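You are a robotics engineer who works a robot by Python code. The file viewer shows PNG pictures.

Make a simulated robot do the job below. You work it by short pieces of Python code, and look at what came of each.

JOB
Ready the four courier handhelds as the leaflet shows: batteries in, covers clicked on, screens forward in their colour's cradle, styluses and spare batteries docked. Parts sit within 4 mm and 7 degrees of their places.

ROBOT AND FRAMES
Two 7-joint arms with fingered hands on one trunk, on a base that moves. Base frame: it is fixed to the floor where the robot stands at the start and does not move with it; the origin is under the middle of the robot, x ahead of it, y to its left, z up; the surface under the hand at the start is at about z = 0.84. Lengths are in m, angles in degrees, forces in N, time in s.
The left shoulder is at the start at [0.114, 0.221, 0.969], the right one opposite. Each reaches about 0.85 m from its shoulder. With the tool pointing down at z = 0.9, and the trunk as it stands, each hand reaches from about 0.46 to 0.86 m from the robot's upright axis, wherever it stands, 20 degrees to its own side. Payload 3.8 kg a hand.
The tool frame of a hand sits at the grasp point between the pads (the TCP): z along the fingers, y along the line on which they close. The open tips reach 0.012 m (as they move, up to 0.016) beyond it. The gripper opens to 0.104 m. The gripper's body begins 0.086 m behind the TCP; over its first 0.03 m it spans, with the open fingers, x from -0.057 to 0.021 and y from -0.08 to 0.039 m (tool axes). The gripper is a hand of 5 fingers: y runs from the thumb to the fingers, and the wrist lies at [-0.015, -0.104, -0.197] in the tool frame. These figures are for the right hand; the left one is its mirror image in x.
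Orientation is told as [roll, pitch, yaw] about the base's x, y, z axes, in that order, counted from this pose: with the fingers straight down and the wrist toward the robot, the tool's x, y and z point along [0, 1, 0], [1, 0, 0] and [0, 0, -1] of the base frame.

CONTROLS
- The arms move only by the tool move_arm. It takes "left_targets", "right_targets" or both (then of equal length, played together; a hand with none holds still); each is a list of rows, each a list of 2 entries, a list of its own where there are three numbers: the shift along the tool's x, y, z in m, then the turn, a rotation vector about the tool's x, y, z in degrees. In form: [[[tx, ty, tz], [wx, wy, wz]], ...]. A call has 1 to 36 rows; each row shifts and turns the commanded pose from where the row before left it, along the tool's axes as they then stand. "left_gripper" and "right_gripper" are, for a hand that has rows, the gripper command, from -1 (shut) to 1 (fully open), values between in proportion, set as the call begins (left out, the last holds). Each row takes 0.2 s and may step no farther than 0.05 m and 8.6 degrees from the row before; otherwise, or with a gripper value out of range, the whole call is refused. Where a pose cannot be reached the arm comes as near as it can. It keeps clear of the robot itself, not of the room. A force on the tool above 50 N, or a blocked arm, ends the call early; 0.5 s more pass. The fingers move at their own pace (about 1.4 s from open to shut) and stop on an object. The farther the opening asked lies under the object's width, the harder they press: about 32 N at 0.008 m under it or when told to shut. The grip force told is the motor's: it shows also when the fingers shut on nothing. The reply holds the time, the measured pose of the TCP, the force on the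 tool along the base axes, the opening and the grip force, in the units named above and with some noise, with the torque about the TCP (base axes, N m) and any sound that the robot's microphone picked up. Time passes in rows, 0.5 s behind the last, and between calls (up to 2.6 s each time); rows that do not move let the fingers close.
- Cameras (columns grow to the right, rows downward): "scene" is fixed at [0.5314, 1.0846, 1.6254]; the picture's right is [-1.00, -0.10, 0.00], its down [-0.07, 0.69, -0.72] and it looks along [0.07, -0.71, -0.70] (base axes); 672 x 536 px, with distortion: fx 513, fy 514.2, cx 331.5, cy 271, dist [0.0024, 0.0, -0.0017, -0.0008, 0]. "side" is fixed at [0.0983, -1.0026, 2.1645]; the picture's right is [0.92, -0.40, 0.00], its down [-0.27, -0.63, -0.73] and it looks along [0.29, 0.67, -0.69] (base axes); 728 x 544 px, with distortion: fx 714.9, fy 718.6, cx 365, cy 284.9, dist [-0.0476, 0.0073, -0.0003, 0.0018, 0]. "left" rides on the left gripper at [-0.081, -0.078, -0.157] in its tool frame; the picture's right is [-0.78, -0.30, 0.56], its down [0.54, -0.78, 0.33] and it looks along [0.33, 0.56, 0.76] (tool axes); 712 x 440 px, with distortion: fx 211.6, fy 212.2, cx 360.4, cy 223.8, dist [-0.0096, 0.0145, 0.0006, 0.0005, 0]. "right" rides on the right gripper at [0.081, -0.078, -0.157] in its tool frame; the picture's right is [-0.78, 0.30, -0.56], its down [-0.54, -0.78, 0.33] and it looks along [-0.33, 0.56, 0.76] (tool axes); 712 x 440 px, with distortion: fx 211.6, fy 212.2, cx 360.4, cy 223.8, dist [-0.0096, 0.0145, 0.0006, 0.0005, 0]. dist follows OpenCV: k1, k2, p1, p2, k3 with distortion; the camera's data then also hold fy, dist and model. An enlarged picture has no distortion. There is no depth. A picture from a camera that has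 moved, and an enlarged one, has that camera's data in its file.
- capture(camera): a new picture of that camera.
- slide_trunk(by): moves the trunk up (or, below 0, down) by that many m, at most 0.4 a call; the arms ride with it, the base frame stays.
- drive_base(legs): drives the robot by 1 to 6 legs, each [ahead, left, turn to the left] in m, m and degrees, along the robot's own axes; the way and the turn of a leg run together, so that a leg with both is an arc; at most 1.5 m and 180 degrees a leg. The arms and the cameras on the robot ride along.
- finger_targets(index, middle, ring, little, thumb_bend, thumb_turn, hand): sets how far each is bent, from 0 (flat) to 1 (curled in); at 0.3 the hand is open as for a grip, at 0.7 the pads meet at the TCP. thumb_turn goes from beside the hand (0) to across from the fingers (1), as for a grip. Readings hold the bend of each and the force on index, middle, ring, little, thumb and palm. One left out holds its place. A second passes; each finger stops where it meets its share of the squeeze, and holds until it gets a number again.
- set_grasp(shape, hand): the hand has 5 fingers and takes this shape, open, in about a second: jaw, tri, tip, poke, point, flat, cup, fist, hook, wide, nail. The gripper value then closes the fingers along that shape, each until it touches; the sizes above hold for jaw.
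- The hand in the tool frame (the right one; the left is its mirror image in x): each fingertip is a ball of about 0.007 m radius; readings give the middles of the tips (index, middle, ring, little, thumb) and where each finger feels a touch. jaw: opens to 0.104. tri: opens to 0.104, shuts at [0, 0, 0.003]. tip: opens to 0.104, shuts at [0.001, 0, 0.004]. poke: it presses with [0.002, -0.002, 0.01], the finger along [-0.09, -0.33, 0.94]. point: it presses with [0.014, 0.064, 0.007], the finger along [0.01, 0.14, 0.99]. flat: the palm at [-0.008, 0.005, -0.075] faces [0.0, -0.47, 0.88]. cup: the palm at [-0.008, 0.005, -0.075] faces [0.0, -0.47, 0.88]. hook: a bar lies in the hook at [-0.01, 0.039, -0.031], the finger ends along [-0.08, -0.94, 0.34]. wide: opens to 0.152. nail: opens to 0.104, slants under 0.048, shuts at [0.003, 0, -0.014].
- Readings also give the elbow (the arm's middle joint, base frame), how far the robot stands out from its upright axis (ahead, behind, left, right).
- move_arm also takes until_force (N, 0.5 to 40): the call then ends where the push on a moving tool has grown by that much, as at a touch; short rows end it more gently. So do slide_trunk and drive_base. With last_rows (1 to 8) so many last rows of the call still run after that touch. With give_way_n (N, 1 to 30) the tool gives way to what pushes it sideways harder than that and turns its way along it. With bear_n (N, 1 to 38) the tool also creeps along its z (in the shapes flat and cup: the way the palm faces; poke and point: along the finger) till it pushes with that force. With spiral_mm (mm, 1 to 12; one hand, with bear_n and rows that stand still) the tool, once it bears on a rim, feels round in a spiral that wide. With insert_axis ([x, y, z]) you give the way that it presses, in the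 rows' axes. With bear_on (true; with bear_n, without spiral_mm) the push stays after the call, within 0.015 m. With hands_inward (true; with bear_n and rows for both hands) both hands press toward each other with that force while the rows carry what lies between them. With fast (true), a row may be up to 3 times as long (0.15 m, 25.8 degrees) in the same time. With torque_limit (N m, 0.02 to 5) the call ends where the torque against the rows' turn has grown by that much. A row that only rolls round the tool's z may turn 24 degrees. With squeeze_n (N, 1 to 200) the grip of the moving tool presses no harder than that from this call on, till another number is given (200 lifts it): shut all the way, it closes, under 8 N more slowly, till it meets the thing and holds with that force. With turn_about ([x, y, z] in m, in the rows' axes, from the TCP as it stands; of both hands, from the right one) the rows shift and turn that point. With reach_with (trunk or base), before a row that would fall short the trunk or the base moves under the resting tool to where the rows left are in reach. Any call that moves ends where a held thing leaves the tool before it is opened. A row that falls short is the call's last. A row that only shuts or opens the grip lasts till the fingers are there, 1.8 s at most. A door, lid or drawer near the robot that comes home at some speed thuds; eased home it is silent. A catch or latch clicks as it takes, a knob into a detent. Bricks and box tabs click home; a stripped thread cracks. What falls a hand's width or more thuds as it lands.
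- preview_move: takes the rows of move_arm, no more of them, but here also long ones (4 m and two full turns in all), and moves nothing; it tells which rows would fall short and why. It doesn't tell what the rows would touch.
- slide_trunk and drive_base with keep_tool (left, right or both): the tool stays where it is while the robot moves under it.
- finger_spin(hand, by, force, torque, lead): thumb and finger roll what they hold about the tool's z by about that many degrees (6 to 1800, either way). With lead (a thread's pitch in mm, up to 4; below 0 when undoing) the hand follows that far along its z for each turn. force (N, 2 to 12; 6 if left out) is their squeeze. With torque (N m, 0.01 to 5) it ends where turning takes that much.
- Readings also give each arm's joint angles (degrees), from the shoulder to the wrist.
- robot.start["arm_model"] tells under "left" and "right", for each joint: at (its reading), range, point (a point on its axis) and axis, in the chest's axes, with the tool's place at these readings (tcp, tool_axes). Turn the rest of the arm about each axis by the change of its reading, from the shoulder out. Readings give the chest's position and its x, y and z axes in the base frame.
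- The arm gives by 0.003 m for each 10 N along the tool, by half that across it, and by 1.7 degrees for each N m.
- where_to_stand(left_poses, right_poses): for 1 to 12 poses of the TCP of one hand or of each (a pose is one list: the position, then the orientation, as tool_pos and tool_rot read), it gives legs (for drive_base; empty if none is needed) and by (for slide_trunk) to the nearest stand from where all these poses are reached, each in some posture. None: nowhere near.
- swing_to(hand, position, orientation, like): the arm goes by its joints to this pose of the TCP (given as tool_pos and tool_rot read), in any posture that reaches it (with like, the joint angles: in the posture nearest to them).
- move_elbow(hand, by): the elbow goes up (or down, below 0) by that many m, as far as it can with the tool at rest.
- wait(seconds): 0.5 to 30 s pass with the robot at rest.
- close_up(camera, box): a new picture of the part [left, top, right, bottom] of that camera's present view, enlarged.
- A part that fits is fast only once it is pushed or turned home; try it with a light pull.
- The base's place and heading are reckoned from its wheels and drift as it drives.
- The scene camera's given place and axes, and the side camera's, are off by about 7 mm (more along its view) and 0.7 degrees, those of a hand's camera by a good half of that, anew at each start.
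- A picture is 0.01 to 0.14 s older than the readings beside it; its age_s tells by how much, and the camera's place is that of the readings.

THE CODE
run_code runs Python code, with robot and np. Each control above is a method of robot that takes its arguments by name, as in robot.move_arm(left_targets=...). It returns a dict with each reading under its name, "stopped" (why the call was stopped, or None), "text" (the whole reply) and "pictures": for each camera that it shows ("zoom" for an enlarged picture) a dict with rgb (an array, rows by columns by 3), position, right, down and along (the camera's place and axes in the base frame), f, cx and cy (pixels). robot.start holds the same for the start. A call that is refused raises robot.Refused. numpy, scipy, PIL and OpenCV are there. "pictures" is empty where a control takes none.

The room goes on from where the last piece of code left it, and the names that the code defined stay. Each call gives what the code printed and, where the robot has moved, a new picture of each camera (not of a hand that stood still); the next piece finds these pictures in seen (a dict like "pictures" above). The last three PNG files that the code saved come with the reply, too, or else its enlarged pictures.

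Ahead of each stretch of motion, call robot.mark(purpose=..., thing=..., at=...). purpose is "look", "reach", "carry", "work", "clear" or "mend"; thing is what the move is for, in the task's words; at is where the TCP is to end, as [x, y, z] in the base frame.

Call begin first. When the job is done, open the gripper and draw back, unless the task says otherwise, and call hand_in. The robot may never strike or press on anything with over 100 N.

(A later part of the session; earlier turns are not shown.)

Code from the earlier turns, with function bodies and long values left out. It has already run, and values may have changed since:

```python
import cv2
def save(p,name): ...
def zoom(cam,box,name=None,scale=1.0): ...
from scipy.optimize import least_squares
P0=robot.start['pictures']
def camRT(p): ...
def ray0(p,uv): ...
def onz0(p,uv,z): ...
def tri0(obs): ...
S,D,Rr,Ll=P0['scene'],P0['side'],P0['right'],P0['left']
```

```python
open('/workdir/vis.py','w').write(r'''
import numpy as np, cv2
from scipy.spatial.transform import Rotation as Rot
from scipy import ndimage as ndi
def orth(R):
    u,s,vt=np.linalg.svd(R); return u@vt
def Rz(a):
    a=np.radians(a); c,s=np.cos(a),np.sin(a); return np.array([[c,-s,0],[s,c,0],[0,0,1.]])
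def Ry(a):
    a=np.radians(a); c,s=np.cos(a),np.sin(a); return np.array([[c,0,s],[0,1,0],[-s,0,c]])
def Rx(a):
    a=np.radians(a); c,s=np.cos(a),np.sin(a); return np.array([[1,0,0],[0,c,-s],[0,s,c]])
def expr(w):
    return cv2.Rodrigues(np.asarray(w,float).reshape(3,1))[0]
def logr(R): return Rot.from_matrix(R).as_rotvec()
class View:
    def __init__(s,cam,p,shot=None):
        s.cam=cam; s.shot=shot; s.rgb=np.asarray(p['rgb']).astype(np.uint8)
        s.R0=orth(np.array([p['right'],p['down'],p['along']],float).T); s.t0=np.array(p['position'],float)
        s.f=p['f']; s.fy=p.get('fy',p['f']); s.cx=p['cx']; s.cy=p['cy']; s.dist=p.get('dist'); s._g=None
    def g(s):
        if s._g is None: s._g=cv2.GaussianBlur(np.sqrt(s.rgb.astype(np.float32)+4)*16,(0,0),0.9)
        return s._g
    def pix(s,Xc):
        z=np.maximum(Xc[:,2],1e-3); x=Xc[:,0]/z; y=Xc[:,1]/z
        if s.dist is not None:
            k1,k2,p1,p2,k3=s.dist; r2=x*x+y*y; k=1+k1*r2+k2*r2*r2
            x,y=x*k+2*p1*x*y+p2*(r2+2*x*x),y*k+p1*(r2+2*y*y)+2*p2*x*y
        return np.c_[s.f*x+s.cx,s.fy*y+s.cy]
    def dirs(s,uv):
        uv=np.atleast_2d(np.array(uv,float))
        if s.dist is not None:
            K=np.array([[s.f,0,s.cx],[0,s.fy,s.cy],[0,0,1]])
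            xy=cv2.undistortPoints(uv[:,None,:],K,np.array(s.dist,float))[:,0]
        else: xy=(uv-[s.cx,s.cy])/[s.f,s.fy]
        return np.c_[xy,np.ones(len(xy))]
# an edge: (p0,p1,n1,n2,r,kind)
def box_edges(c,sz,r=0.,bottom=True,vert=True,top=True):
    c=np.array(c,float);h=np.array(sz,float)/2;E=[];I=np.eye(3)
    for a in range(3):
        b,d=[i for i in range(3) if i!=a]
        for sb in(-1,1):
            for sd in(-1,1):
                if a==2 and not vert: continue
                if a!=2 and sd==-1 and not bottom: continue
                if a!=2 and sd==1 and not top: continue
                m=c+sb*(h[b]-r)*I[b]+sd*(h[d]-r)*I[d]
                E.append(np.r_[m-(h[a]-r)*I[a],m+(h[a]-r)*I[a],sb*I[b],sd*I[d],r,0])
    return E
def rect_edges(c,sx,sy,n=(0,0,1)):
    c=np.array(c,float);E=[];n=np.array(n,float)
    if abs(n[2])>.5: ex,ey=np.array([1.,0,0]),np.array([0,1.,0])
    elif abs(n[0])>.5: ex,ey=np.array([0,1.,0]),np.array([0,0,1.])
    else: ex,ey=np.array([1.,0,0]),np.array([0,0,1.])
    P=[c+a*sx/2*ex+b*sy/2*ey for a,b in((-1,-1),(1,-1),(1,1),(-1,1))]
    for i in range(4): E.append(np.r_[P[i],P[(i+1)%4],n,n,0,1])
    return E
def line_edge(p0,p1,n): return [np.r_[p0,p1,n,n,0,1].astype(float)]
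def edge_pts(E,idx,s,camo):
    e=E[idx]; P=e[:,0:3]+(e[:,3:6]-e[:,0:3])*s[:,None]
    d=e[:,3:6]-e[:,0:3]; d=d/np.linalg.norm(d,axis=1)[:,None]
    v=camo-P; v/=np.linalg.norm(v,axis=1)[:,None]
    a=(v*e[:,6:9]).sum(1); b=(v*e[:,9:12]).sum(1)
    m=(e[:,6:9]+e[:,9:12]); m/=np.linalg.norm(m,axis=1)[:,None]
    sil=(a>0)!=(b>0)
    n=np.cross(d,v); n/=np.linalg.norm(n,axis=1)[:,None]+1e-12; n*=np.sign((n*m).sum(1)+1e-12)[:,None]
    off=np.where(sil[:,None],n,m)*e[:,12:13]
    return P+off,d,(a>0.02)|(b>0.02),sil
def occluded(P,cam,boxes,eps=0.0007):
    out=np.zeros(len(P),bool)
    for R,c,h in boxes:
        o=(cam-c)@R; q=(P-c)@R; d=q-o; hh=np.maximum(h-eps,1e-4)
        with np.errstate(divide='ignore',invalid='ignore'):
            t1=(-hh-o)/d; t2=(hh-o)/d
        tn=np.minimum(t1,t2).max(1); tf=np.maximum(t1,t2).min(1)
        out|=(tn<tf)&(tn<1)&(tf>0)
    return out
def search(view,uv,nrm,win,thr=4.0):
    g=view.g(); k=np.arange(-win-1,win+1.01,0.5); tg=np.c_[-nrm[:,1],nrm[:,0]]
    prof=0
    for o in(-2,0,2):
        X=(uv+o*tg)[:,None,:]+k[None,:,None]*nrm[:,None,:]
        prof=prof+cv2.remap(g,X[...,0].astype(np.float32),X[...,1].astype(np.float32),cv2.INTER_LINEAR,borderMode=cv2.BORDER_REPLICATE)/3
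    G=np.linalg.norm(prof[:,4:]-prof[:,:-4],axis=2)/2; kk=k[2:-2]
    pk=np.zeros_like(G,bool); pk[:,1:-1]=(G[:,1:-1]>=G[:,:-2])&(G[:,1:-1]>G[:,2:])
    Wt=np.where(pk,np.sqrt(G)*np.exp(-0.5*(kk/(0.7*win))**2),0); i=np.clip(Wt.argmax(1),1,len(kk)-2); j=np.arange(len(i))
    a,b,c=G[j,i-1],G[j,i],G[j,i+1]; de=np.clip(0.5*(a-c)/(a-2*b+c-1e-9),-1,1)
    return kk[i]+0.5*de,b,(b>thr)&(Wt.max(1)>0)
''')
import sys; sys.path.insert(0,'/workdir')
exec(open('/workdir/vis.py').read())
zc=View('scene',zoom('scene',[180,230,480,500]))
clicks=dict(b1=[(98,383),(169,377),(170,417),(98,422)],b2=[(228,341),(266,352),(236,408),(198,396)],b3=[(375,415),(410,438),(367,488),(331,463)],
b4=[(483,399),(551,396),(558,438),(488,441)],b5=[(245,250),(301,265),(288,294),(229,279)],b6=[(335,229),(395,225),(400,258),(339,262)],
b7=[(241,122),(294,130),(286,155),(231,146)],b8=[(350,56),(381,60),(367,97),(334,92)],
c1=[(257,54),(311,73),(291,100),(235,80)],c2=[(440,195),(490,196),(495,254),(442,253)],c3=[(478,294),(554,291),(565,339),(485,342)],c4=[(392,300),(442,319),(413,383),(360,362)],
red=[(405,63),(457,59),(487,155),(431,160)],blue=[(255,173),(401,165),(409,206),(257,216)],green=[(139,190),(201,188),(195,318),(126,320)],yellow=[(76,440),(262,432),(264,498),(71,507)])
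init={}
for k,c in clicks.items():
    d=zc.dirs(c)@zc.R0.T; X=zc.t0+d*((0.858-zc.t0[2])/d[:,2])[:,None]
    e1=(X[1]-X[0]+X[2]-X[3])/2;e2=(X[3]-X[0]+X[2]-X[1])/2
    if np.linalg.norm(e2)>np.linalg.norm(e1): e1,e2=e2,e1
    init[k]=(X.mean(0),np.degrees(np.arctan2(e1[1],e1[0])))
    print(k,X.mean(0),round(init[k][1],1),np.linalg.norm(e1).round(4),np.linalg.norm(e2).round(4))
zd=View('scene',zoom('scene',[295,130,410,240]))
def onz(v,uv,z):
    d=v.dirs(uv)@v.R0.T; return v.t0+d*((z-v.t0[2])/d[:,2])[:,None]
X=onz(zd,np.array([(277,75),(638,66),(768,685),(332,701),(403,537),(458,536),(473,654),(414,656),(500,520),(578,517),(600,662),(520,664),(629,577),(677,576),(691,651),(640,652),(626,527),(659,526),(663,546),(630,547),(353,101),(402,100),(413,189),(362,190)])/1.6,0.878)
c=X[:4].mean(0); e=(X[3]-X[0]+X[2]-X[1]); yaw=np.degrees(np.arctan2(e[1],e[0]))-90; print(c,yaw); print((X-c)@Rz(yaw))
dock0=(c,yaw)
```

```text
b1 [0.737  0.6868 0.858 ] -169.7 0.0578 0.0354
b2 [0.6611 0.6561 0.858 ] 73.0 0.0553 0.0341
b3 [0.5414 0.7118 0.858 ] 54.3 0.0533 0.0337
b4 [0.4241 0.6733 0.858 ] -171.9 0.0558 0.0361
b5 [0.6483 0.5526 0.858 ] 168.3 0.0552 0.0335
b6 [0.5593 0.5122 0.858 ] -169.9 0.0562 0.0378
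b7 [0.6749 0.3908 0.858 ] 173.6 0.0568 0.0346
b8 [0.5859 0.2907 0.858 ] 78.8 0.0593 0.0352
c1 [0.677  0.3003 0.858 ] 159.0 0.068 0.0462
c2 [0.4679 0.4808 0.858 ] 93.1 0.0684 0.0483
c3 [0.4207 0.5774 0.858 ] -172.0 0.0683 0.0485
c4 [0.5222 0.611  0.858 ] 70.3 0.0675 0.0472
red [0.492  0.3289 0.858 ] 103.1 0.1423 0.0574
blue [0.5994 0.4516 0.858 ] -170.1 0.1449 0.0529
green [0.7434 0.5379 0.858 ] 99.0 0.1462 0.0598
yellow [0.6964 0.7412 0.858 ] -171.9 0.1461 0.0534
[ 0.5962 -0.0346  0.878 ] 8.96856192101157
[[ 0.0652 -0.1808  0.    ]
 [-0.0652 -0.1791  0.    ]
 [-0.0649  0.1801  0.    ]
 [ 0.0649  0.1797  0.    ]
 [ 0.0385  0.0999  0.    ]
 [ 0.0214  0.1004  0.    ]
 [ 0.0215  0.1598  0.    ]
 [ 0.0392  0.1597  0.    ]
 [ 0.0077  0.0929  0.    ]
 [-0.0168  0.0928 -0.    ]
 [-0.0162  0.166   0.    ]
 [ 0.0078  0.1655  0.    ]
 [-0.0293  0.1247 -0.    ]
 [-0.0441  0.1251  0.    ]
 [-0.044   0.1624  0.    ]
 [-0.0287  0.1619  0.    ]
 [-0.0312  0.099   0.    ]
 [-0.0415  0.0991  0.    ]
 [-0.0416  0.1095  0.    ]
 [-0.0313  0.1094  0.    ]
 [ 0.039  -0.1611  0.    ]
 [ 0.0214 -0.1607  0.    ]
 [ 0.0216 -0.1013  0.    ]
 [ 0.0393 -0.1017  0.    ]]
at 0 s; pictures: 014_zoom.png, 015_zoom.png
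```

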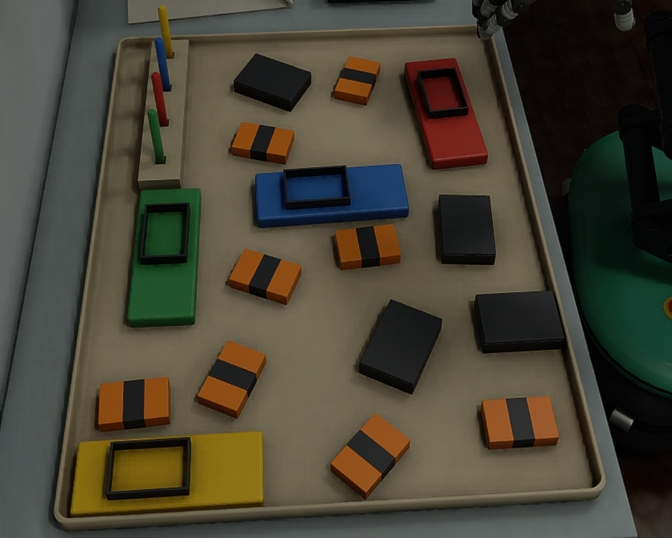

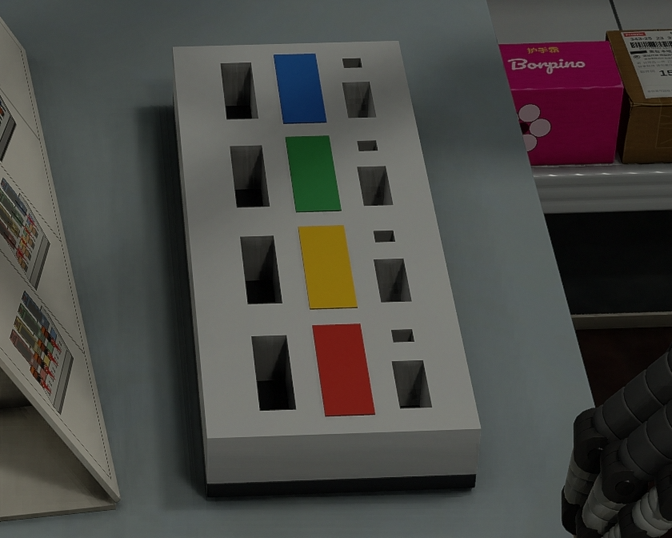

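```python
open('/workdir/fit.py','w').write(r'''
def model(tp,P):
    if tp=='bat':
        L,W,T,bw=P['d_bat']; r=0.0008
        E=box_edges((0,0,0),(L,W,T),r)
        for sx in(-1,1):
            for sz in(-1,1): E+=line_edge((sx*bw/2,-W/2+.002,sz*T/2),(sx*bw/2,W/2-.002,sz*T/2),(0,0,sz))
            for sy in(-1,1): E+=line_edge((sx*bw/2,sy*W/2,-T/2+.001),(sx*bw/2,sy*W/2,T/2-.001),(0,sy,0))
        B=[((0,0,0),(L,W,T))]
    elif tp=='cov':
        L,W,T=P['d_cov']; E=box_edges((0,0,0),(L,W,T),0.0004); B=[((0,0,0),(L,W,T))]
    elif tp in('hh','hhc'):
        L,W,T,r=P['d_hh']; fx,fl,fw,fh,ft=P['d_fr']
        E=box_edges((0,0,0),(L,W,T),r); B=[((0,0,0),(L-r,W-r,T-r))]
        if tp=='hh':
            E+=box_edges((fx,0,T/2+fh/2),(fl,fw,fh),0.0)
            E+=rect_edges((fx,0,T/2+fh),fl-2*ft,fw-2*ft)
            for s in(-1,1):
                E+=line_edge((fx-fl/2+ft,s*(fw/2-ft),T/2),(fx+fl/2-ft,s*(fw/2-ft),T/2),(0,-s,0))
                E+=line_edge((fx+s*(fl/2-ft),-(fw/2-ft),T/2),(fx+s*(fl/2-ft),(fw/2-ft),T/2),(-s,0,0))
                B+=[((fx,s*(fw/2-ft/2),T/2+fh/2),(fl,ft+.001,fh+.001)),((fx+s*(fl/2-ft/2),0,T/2+fh/2),(ft+.001,fw,fh+.001))]
        else:
            cl,cw,ct=P['d_cov']; cz=P['d_covz'][0]
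            E+=box_edges((fx,0,T/2+cz+ct/2),(cl,cw,ct),0.0004); B+=[((fx,0,T/2+cz+ct/2),(cl,cw,ct))]
    elif tp=='dock':
        W,L,H,pt=P['d_dock']; E=box_edges((0,0,-H/2),(W,L,H),0.0,bottom=False,vert=False); B=[((0,0,-H/2),(W,L,H))]
        for i in range(4):
            y=(1.5-i)*pt
            for k in('d_hs','d_lab','d_bs','d_ss'):
                a=P[k]; E+=rect_edges((a[0],y+a[1],0.0002 if k=='d_lab' else 0),a[2],a[3])
    elif tp=='hold':
        W,L,H,pt,hs=P['d_hold']; E=box_edges((0,0,-H/2),(W,L,H),0.0,bottom=False,vert=False); B=[((0,0,-H/2),(W,L,H))]
        for i in range(4): E+=rect_edges((0,(1.5-i)*pt,0),hs,hs)
    elif tp=='sty':
        r,L=P['d_sty']; E=[np.r_[0,0,-L,0,0,-0.004,1,0,0,0,1,0,r,2],np.r_[0,0,-L,0,0,-0.004,1,0,0,0,1,0,-r,2]]; B=[((0,0,-L/2),(2*r,2*r,L))]
    return np.array(E),B
DIMS=dict(bat=['d_bat'],cov=['d_cov'],hh=['d_hh','d_fr'],hhc=['d_hh','d_fr','d_cov','d_covz'],dock=['d_dock','d_hs','d_lab','d_bs','d_ss'],hold=['d_hold'],sty=['d_sty'])
def thick(tp,P): return dict(bat=P['d_bat'][2],cov=P['d_cov'][2],hh=P['d_hh'][2],hhc=P['d_hh'][2])[tp]
OBJ={}   # name -> dict(tp, mode, R0, ...)
def pose(n,P,view=None):
    o=OBJ[n]; p=P[n]
    if o['mode']=='tray': return Rz(np.degrees(p[2])),np.array([p[0],p[1],P['ztray'][0]+thick(o['tp'],P)/2])
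    if o['mode']=='level': return Rz(np.degrees(p[3])),p[:3].copy()
    R,t=o['R0']@expr(p[3:]),p[:3].copy()
    if o['mode']=='free': return R,t
    if o['mode']=='held':
        Rt,tt=toolpose(view.tools[o['hand']],P); return Rt@R,tt+Rt@t
SHOT={}
def toolpose(sh,P):
    Rt,tt=SHOT[sh]; d=P[sh]
    return Rt@expr(d[3:]),tt+d[:3]
def campose(v,P):
    d=P['cam_'+v.cam]; R=v.R0@expr(d[3:]); t=v.t0+v.R0@d[:3]
    if v.shot is not None:
        Rt,tt=SHOT[v.shot]; R2,t2=toolpose(v.shot,P); A=R2@Rt.T
        R=A@R; t=t2+A@(t-tt)
    return R,t
def project(v,X,P=None):
    R,t=campose(v,PAR if P is None else P); return v.pix((np.atleast_2d(X)-t)@R)
def rays(v,uv):
    R,t=campose(v,PAR); d=v.dirs(uv)@R.T; return t,d/np.linalg.norm(d,axis=1)[:,None]
def onz(v,uv,z):
    t,d=rays(v,uv); return t+d*((z-t[2])/d[:,2])[:,None]
def triang(obs):
    A=np.zeros((3,3));b=np.zeros(3);L=[]
    for v,uv in obs:
        t,d=rays(v,uv);d=d[0];M=np.eye(3)-np.outer(d,d);A+=M;b+=M@t;L.append((M,t))
    x=np.linalg.solve(A,b);return x,[round(float(np.linalg.norm(M@(x-t))),4) for M,t in L]
def epts(E,idx,s,camo):
    X,d,vis,sil=edge_pts(E,idx,s,camo); cyl=E[idx,13]==2
    if cyl.any():
        e=E[idx]; Q=e[:,0:3]+(e[:,3:6]-e[:,0:3])*s[:,None]; n=np.cross(d,camo-Q); n/=np.linalg.norm(n,axis=1)[:,None]
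        X=np.where(cyl[:,None],Q+n*e[:,12:13],X); vis=vis|cyl; sil=sil|cyl
    return X,d,vis,sil
def boxes_of(names,P,v):
    out=[]
    for n in names:
        R,t=pose(n,P,v)
        for c,s in model(OBJ[n]['tp'],P)[1]: out.append((R,t+R@np.array(c,float),np.array(s)/2))
    return out
def samples(v,n,P,step=12,boxes=None):
    E,_=model(OBJ[n]['tp'],P); R,t=pose(n,P,v); Rc,tc=campose(v,P); camo=(tc-t)@R
    a=v.pix((E[:,0:3]@R.T+t-tc)@Rc); b=v.pix((E[:,3:6]@R.T+t-tc)@Rc); ln=np.minimum(np.linalg.norm(a-b,axis=1),1500)
    idx=[];s=[]
    for i,l in enumerate(ln):
        if l<9: continue
        m=int(np.clip(l/step,1,40)); mg=min(0.45,5/l); idx+=[i]*m; s+=list(mg+(1-2*mg)*(np.arange(m)+.5)/m)
    if not idx: return None
    idx=np.array(idx);s=np.array(s); X,d,vis,sil=epts(E,idx,s,camo); Xw=X@R.T+t
    Xc=(Xw-tc)@Rc; uv=v.pix(Xc); u2=v.pix((Xw+1e-3*d@R.T-tc)@Rc); tg=u2-uv; tg/=np.linalg.norm(tg,axis=1)[:,None]+1e-12
    H,W=v.rgb.shape[:2]; ok=vis&(uv[:,0]>6)&(uv[:,0]<W-6)&(uv[:,1]>6)&(uv[:,1]<H-6)&(Xc[:,2]>0.03)
    if boxes is None: boxes=boxes_of(v.objs,P,v)
    ok&=~occluded(Xw,tc,boxes+getattr(v,'extra',[]))
    if getattr(v,'mask',None) is not None:
        ok&=~v.mask[np.clip(uv[:,1].astype(int),0,H-1),np.clip(uv[:,0].astype(int),0,W-1)]
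    if ok.sum()==0: return None
    e=E[idx]; w=np.where(sil|(e[:,13]>0),1.0,np.where(e[:,12]>0.0012,0.0,0.5))
    if OBJ[n]['mode']=='tray':
        w=np.where(X[:,2]<-thick(OBJ[n]['tp'],P)/2+0.003,0.4*w,w)
    ok&=w>0
    if ok.sum()==0: return None
    return dict(v=v,n=n,idx=idx[ok],s=s[ok],uv=uv[ok],nrm=np.c_[-tg[ok,1],tg[ok,0]],w=w[ok])
def measure(views,P,win,only=None,thr=3.0):
    G=[]
    for v in views:
        bx=boxes_of(v.objs,P,v)
        for n in v.objs:
            if only is not None and n not in only: continue
            R,t=pose(n,P,v); u=project(v,t,P)[0]
            if OBJ[n]['tp'] not in('dock','hold','sty','hh','hhc') and (abs(u[0]-350)>700 or abs(u[1]-250)>600): continue
            g=samples(v,n,P,boxes=bx)
            if g is None: continue
            off,mag,ok=search(v,g['uv'],g['nrm'],win,thr)
            if ok.sum()<2: continue
            g['m']=(g['uv']+off[:,None]*g['nrm'])[ok]
            for k in('idx','s','nrm','w','uv'): g[k]=g[k][ok]
            g['w']=g['w']*np.clip(mag[ok]/10,0.3,1); G.append(g)
    return G
def gres(g,P):
    v,n=g['v'],g['n']; E,_=model(OBJ[n]['tp'],P) if P.get('_dirty',True) else g['E']; R,t=pose(n,P,v); Rc,tc=campose(v,P)
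    X=epts(E,g['idx'],g['s'],(tc-t)@R)[0]
    return ((v.pix((X@R.T+t-tc)@Rc)-g['m'])*g['nrm']).sum(1)
PAR={};PRI={}
def setp(n,val,sig): PAR[n]=np.array(val,float); PRI[n]=(PAR[n].copy(),np.broadcast_to(np.array(sig,float),PAR[n].shape).copy())
def solve(G,free,iters=3,c=1.5,sig=1.5):
    P=PAR; off={};N=0
    for k in free: off[k]=N; N+=len(P[k])
    for g in G: g['E']=model(OBJ[g['n']]['tp'],P)
    for it in range(iters):
        H=np.zeros((N,N));b=np.zeros(N)
        for g in G:
            v,n=g['v'],g['n'];o=OBJ[n]
            dep=[n,'cam_'+v.cam,v.shot]+DIMS[o['tp']]+(['ztray'] if o['mode']=='tray' else [])+([v.tools[o['hand']]] if o['mode']=='held' else [])
            dep=[k for k in dict.fromkeys(dep) if k in off]
            g['E']=model(o['tp'],P); P['_dirty']=False
            r=gres(g,P); g['r']=r
            if not dep: continue
            J=[];ix=[]
            for k in dep:
                P['_dirty']=k.startswith('d_')
                for j in range(len(P[k])):
                    P[k][j]+=1e-5; J.append((gres(g,P)-r)/1e-5); P[k][j]-=1e-5; ix.append(off[k]+j)
            J=np.array(J).T; w=g['w']**2/(1+(r/c)**2)**2/sig**2*getattr(v,'wt',1.0)
            H[np.ix_(ix,ix)]+=J.T@(J*w[:,None]); b[ix]+=J.T@(w*r)
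        for k in free:
            m,s=PRI[k]; i=np.arange(off[k],off[k]+len(m)); H[i,i]+=1/s**2; b[i]+=(P[k]-m)/s**2
        dx=-np.linalg.solve(H,b)
        for k in free: P[k]+=dx[off[k]:off[k]+len(P[k])]
    P['_dirty']=True; C=np.sqrt(np.diag(np.linalg.inv(H)))
    return {k:C[off[k]:off[k]+len(P[k])] for k in free}
def fit(views,free,wins=(12,6,3),only=None,thr=3.0):
    for w in wins:
        G=measure(views,PAR,w,only,thr); sd=solve(G,free,c=max(1.2,w/2.2))
    return G,sd
def report(G):
    d={}
    for g in G: d.setdefault((g['v'].cam,g['v'].shot),[]).append(g['r'])
    for k,r in d.items(): r=np.concatenate(r); print(k,len(r),'med|r| %.2f inl %.2f'%(np.median(abs(r)),(abs(r)<1.2).mean()))
def overlay(v,scale=1.0,names=None,gain=1.0):
    im=cv2.resize(np.clip(255*(v.rgb/255.)**(1/gain),0,255).astype(np.uint8),None,fx=scale,fy=scale,interpolation=cv2.INTER_CUBIC); bx=boxes_of(v.objs,PAR,v)
    for n in (names or v.objs):
        g=samples(v,n,PAR,step=7,boxes=bx)
        if g is None: continue
        for u in g['uv']: cv2.circle(im,tuple(np.round(((u+.5)*scale-.5)*16).astype(int)),14,(0,255,255),-1,cv2.LINE_AA,4)
    return im
def sheet(ims,name,cols=2):
    from PIL import Image
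    h=max(i.shape[0] for i in ims);w=max(i.shape[1] for i in ims);rows=-(-len(ims)//cols); S=np.zeros((h*rows,w*cols,3),np.uint8)
    for k,i in enumerate(ims): S[k//cols*h:k//cols*h+i.shape[0],k%cols*w:k%cols*w+i.shape[1]]=i
    Image.fromarray(S).save(name)
''')
exec(open('/workdir/fit.py').read())
for c in('scene','side'): setp('cam_'+c,np.zeros(6),[.005,.005,.009]+[np.radians(.5)]*3)
for c in('left','right'): setp('cam_'+c,np.zeros(6),[.003,.003,.004]+[np.radians(.3)]*3)
setp('d_bat',[.055,.034,.012,.017],.003);setp('d_cov',[.068,.047,.015],.003);setp('d_hh',[.145,.056,.014,.002],[.003,.003,.003,.0005]);setp('d_fr',[.015,.062,.042,.010,.002],.003);setp('d_covz',[0.0],.002)
setp('d_dock',[.13,.36,.03,.087],.003);setp('d_hs',[.0302,0,.0175,.060],.002);setp('d_lab',[-.0043,0,.024,.073],.002);setp('d_bs',[-.0365,.0135,.015,.0375],.002);setp('d_ss',[-.0364,-.026,.0104,.0104],.002)
setp('ztray',[0.845],.02)
OBJ['dock']=dict(tp='dock',mode='level'); setp('dock',np.r_[dock0[0],np.radians(dock0[1])],1)
for k,(c,y) in init.items():
    tp='bat' if k[0]=='b' and k!='blue' else 'cov' if k[0]=='c' else 'hh'
    if k in('red','blue','green','yellow'): y+=180
    OBJ[k]=dict(tp=tp,mode='tray'); setp(k,[c[0],c[1],np.radians(y)],1)
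RH=np.array([[0,1,0],[1,0,0],[0,0,-1.]]).T
def toolR(rpy): return Rot.from_euler('xyz',rpy,degrees=True).as_matrix()@RH
def torpy(R): return Rot.from_matrix(R@RH.T).as_euler('xyz',degrees=True)
nshot=0
def newshot(hand,st):
    global nshot; nshot+=1; k='s%d%s'%(nshot,hand[0]); SHOT[k]=(toolR(st[hand+'_tool_rot']),np.array(st[hand+'_tool_pos'],float)); setp(k,np.zeros(6),[.0003]*3+[np.radians(.05)]*3); return k
sh0={h:newshot(h,robot.start) for h in('left','right')}
CUR=list(OBJ)
def mkview(cam,p,sh,objs=None):
    v=View(cam,p,sh.get(cam)); v.tools=sh; v.objs=list(objs or CUR); return v
full0={c:mkview(c,P0[c],sh0) for c in P0}
sheet([overlay(full0[c],1.3) for c in full0],'a.png')
```

```text
at 0 s; pictures: a.png
```

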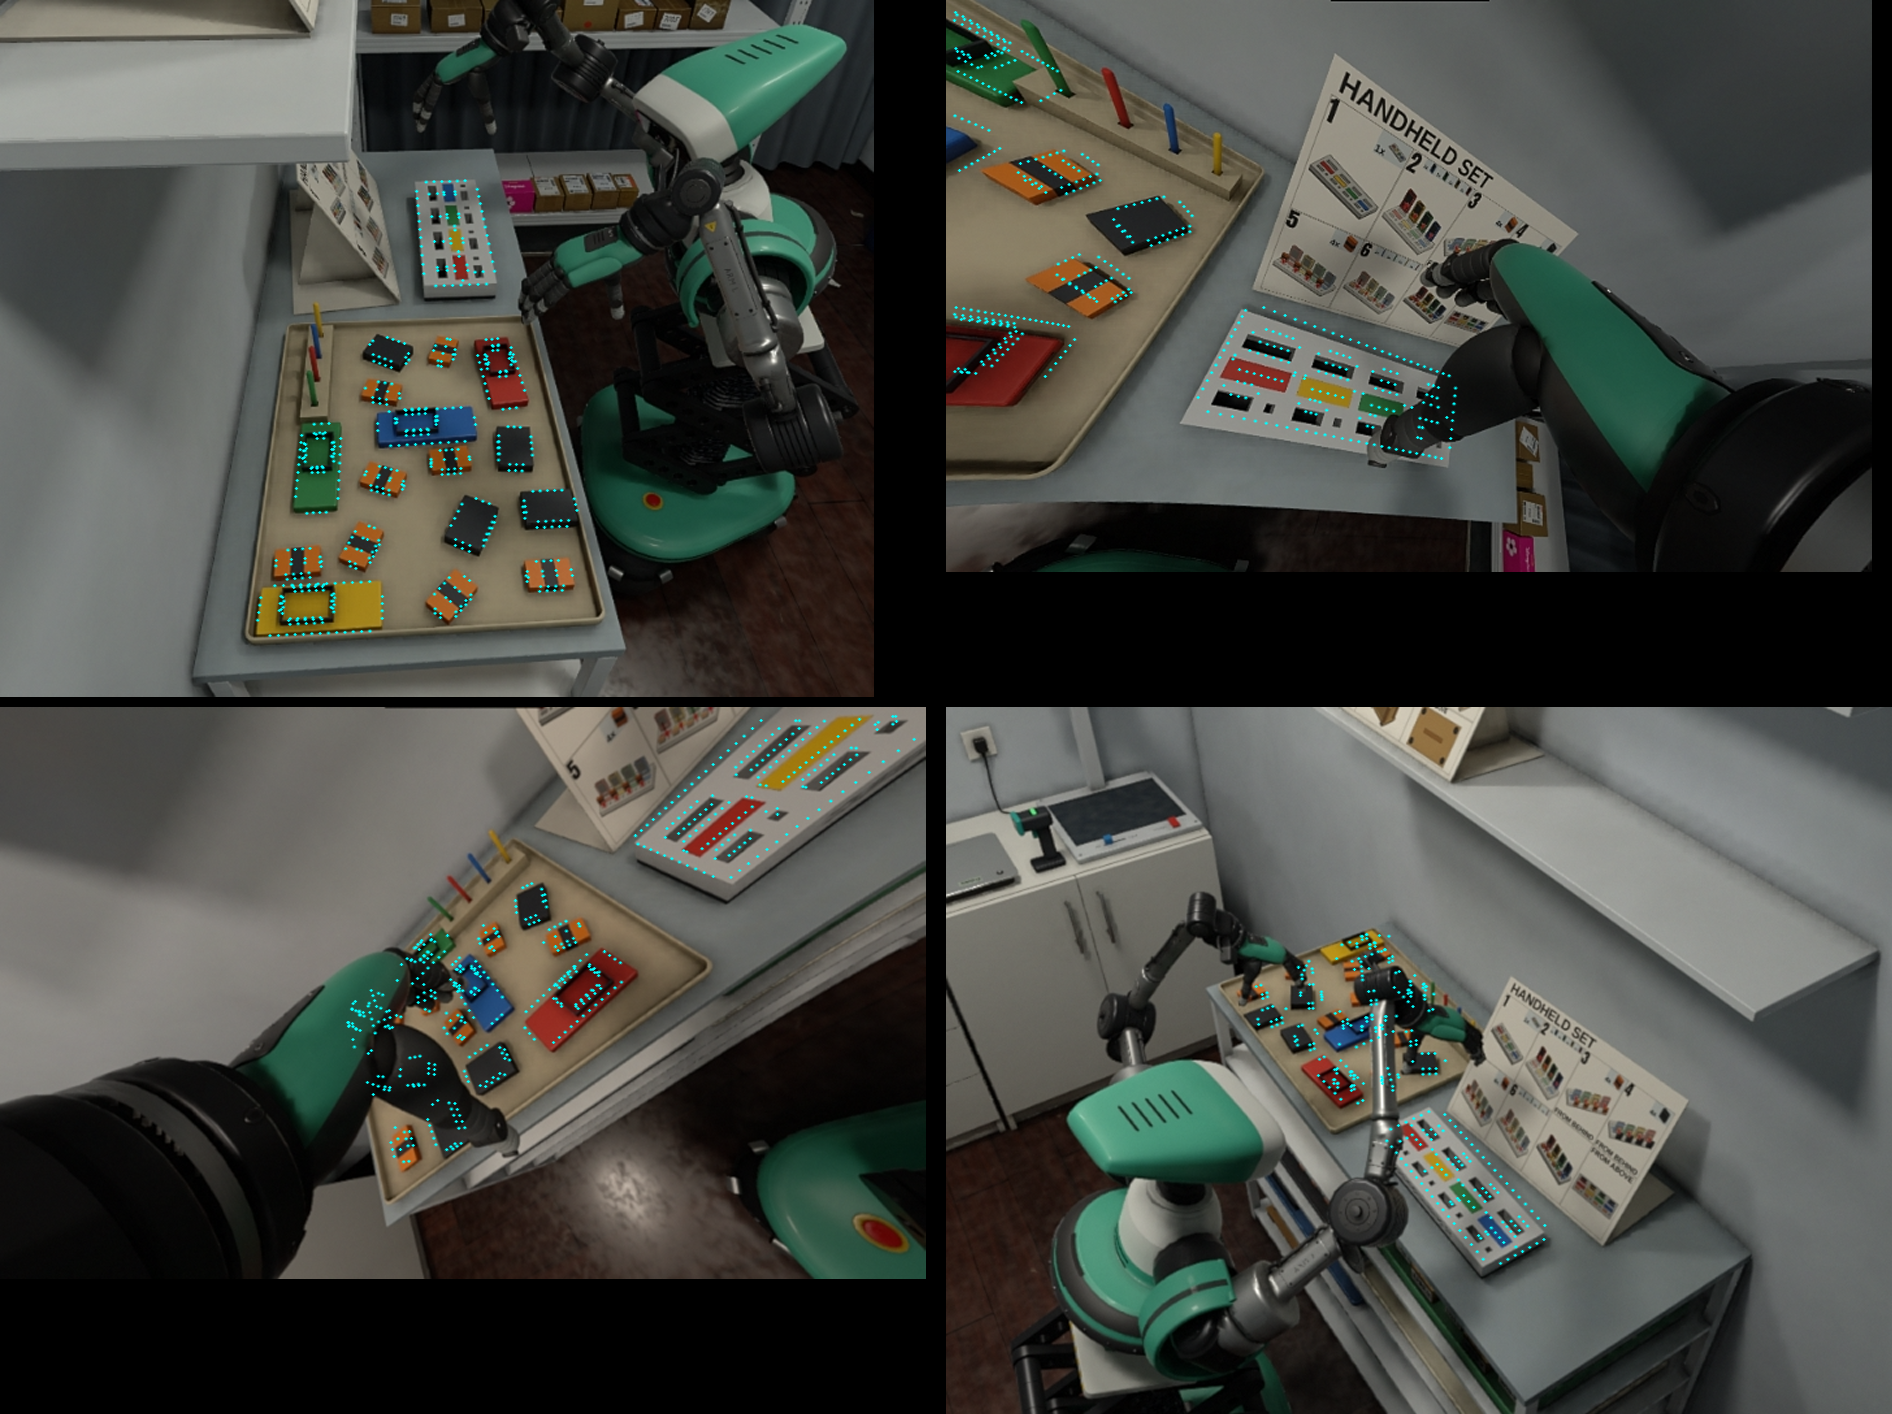

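```python
SZ=dict(scene=(672,536),side=(728,544),left=(712,440),right=(712,440))
def zoompx(cam,u,mag,sh,objs=None):
    W,H=SZ[cam]; w,h=W/mag/2,H/mag/2
    u0=np.clip(u[0],w,W-w-1);v0=np.clip(u[1],h,H-h-1)
    z=robot.close_up(camera=cam,box=[int(round(u0-w)),int(round(v0-h)),int(round(u0+w)),int(round(v0+h))])['pictures']['zoom']
    return mkview(cam,z,sh,objs)
V0=[zoompx('scene',u,6,sh0) for u in [(245,450),(330,450),(415,440),(250,365),(335,375),(415,375),(260,285),(330,300),(390,290),(350,165),(352,205)]]
free=[k for k in OBJ]
G,sd=fit(V0,free,wins=(16,10,6))
dims=['d_bat','d_cov','d_hh','d_fr','d_dock','d_hs','d_lab','d_bs','d_ss']
G,sd=fit(V0,free+dims,wins=(10,6,4,3)); report(G)
for k in dims: print(k,PAR[k]*1000)
sheet([overlay(V0[i],1.3,gain=1.4) for i in(0,5,7,10)],'a.png')
```

```text
('scene', None) 3351 med|r| 0.21 inl 0.97
d_bat [55.9869 36.1169 13.9851 17.067 ]
d_cov [68.4143 48.2115 17.8803]
d_hh [144.8524  57.8857  16.5113   3.1798]
d_fr [13.7371 61.2908 41.2191 11.1138  1.8207]
d_dock [132.092  359.1713  30.      86.7114]
d_hs [29.0403 -0.2776 17.3475 59.5299]
d_lab [-4.9786 -0.2166 23.9938 73.5717]
d_bs [-37.0246  13.4193  15.3982  37.4718]
d_ss [-37.0042 -25.8629  10.266   10.2521]
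at 0 s; pictures: a.png
```

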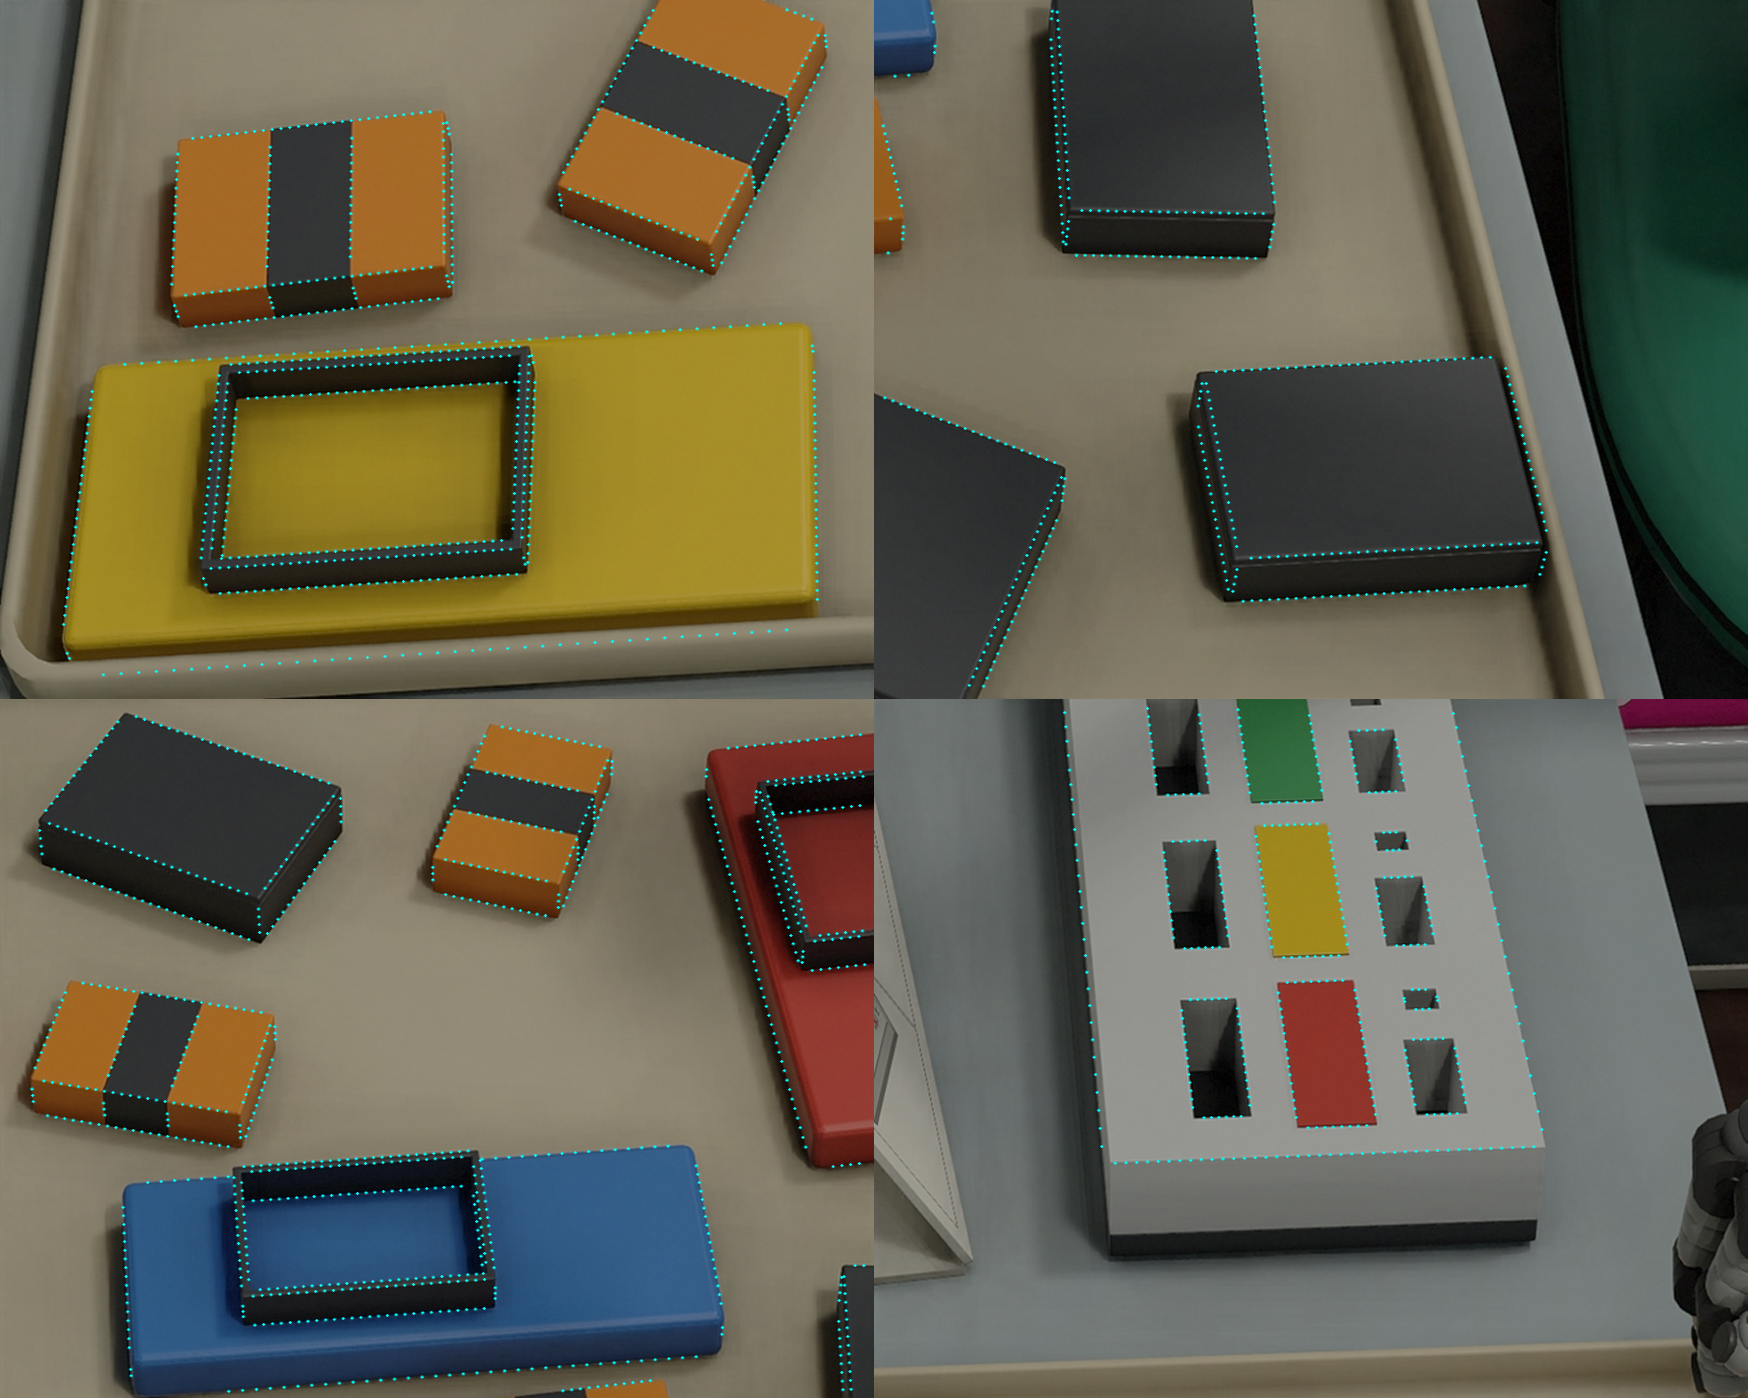

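```python
def opt(n,loc,P=None):
    R,t=pose(n,P or PAR); return t+R@np.array(loc,float)
def top(n): return opt(n,(0,0,thick(OBJ[n]['tp'],PAR)/2))
dW,dL=0.066,0.1796
cor={'right':[(('dock',(dW,dL,0)),(228,238)),(('dock',(-dW,dL,0)),(181,326)),('b8',(101,220)),('b7',(72,135)),('c1',(147,171)),(('dock',(-.005,.0434,0)),(291,302))],
'left':[(('dock',(dW,dL,0)),(489,108)),(('dock',(-dW,dL,0)),(561,137)),('b8',(438,175)),('b7',(378,177)),('c1',(410,152)),('b6',(353,245)),('c2',(378,277)),('b4',(312,338))],
'side':[(('dock',(dW,dL,0)),(372,308)),(('dock',(dW,-dL,0)),(461,404)),(('dock',(-dW,-dL,0)),(413,430)),('c2',(269,253)),('c3',(243,236)),(('dock',(-.005,-.13,0)),(422.5,402.5))]}
for c,L in cor.items():
    X=np.array([top(a) if isinstance(a,str) else opt(*a) for a,_ in L]);U=np.array([u for _,u in L],float)
    def f(d):
        PAR['cam_'+c][:]=d; return np.r_[(project(full0[c],X)-U).ravel(),d/np.array([.02]*3+[.02]*3)]
    s=least_squares(f,np.zeros(6),x_scale=.01); print(c,s.x,np.round(f(s.x)[:-6],1))
Vr=[zoompx('right',u,4,sh0) for u in [(95,160),(90,270),(255,290),(150,90)]]
Vl=[zoompx('left',u,4,sh0) for u in [(420,170),(430,235),(360,290),(560,80),(640,50)]]
Vs=[zoompx('side',u,6,sh0) for u in [(285,265),(385,345),(425,400),(300,200),(250,230)]]
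for c,V in(('right',Vr),('left',Vl),('side',Vs)):
    G,sd=fit(V,['cam_'+c],wins=(14,8,5)); report(G)
sheet([overlay(v,1.2,gain=1.4) for v in(Vr[0],Vr[2],Vl[0],Vl[3],Vs[0],Vs[2])],'a.png')
```

```text
right [-0.0058 -0.0106  0.0034 -0.0009  0.0242  0.0121] [-1.3 -0.8 -1.3 -0.2  0.9  1.7 -0.7 -0.8  1.7  0.2  0.9 -0.3]
left [-0.0223  0.004  -0.0015  0.0157  0.0172 -0.0036] [-1.7 -1.4  0.9  0.9 -0.8  0.7  1.3  0.6  0.2 -0.2  0.6 -0.3 -0.5 -0.5 -0.1  0.1]
side [-0.0084  0.0011  0.0018  0.0035  0.0132  0.0043] [ 0.1 -0.8  0.  -0.3 -0.1  0.6  0.3 -0.4 -0.   0.7 -0.4  0.1]
('right', 's2r') 815 med|r| 0.49 inl 0.80
('left', 's1l') 1605 med|r| 0.41 inl 0.85
('side', None) 1881 med|r| 0.57 inl 0.76
at 0 s; pictures: a.png
```

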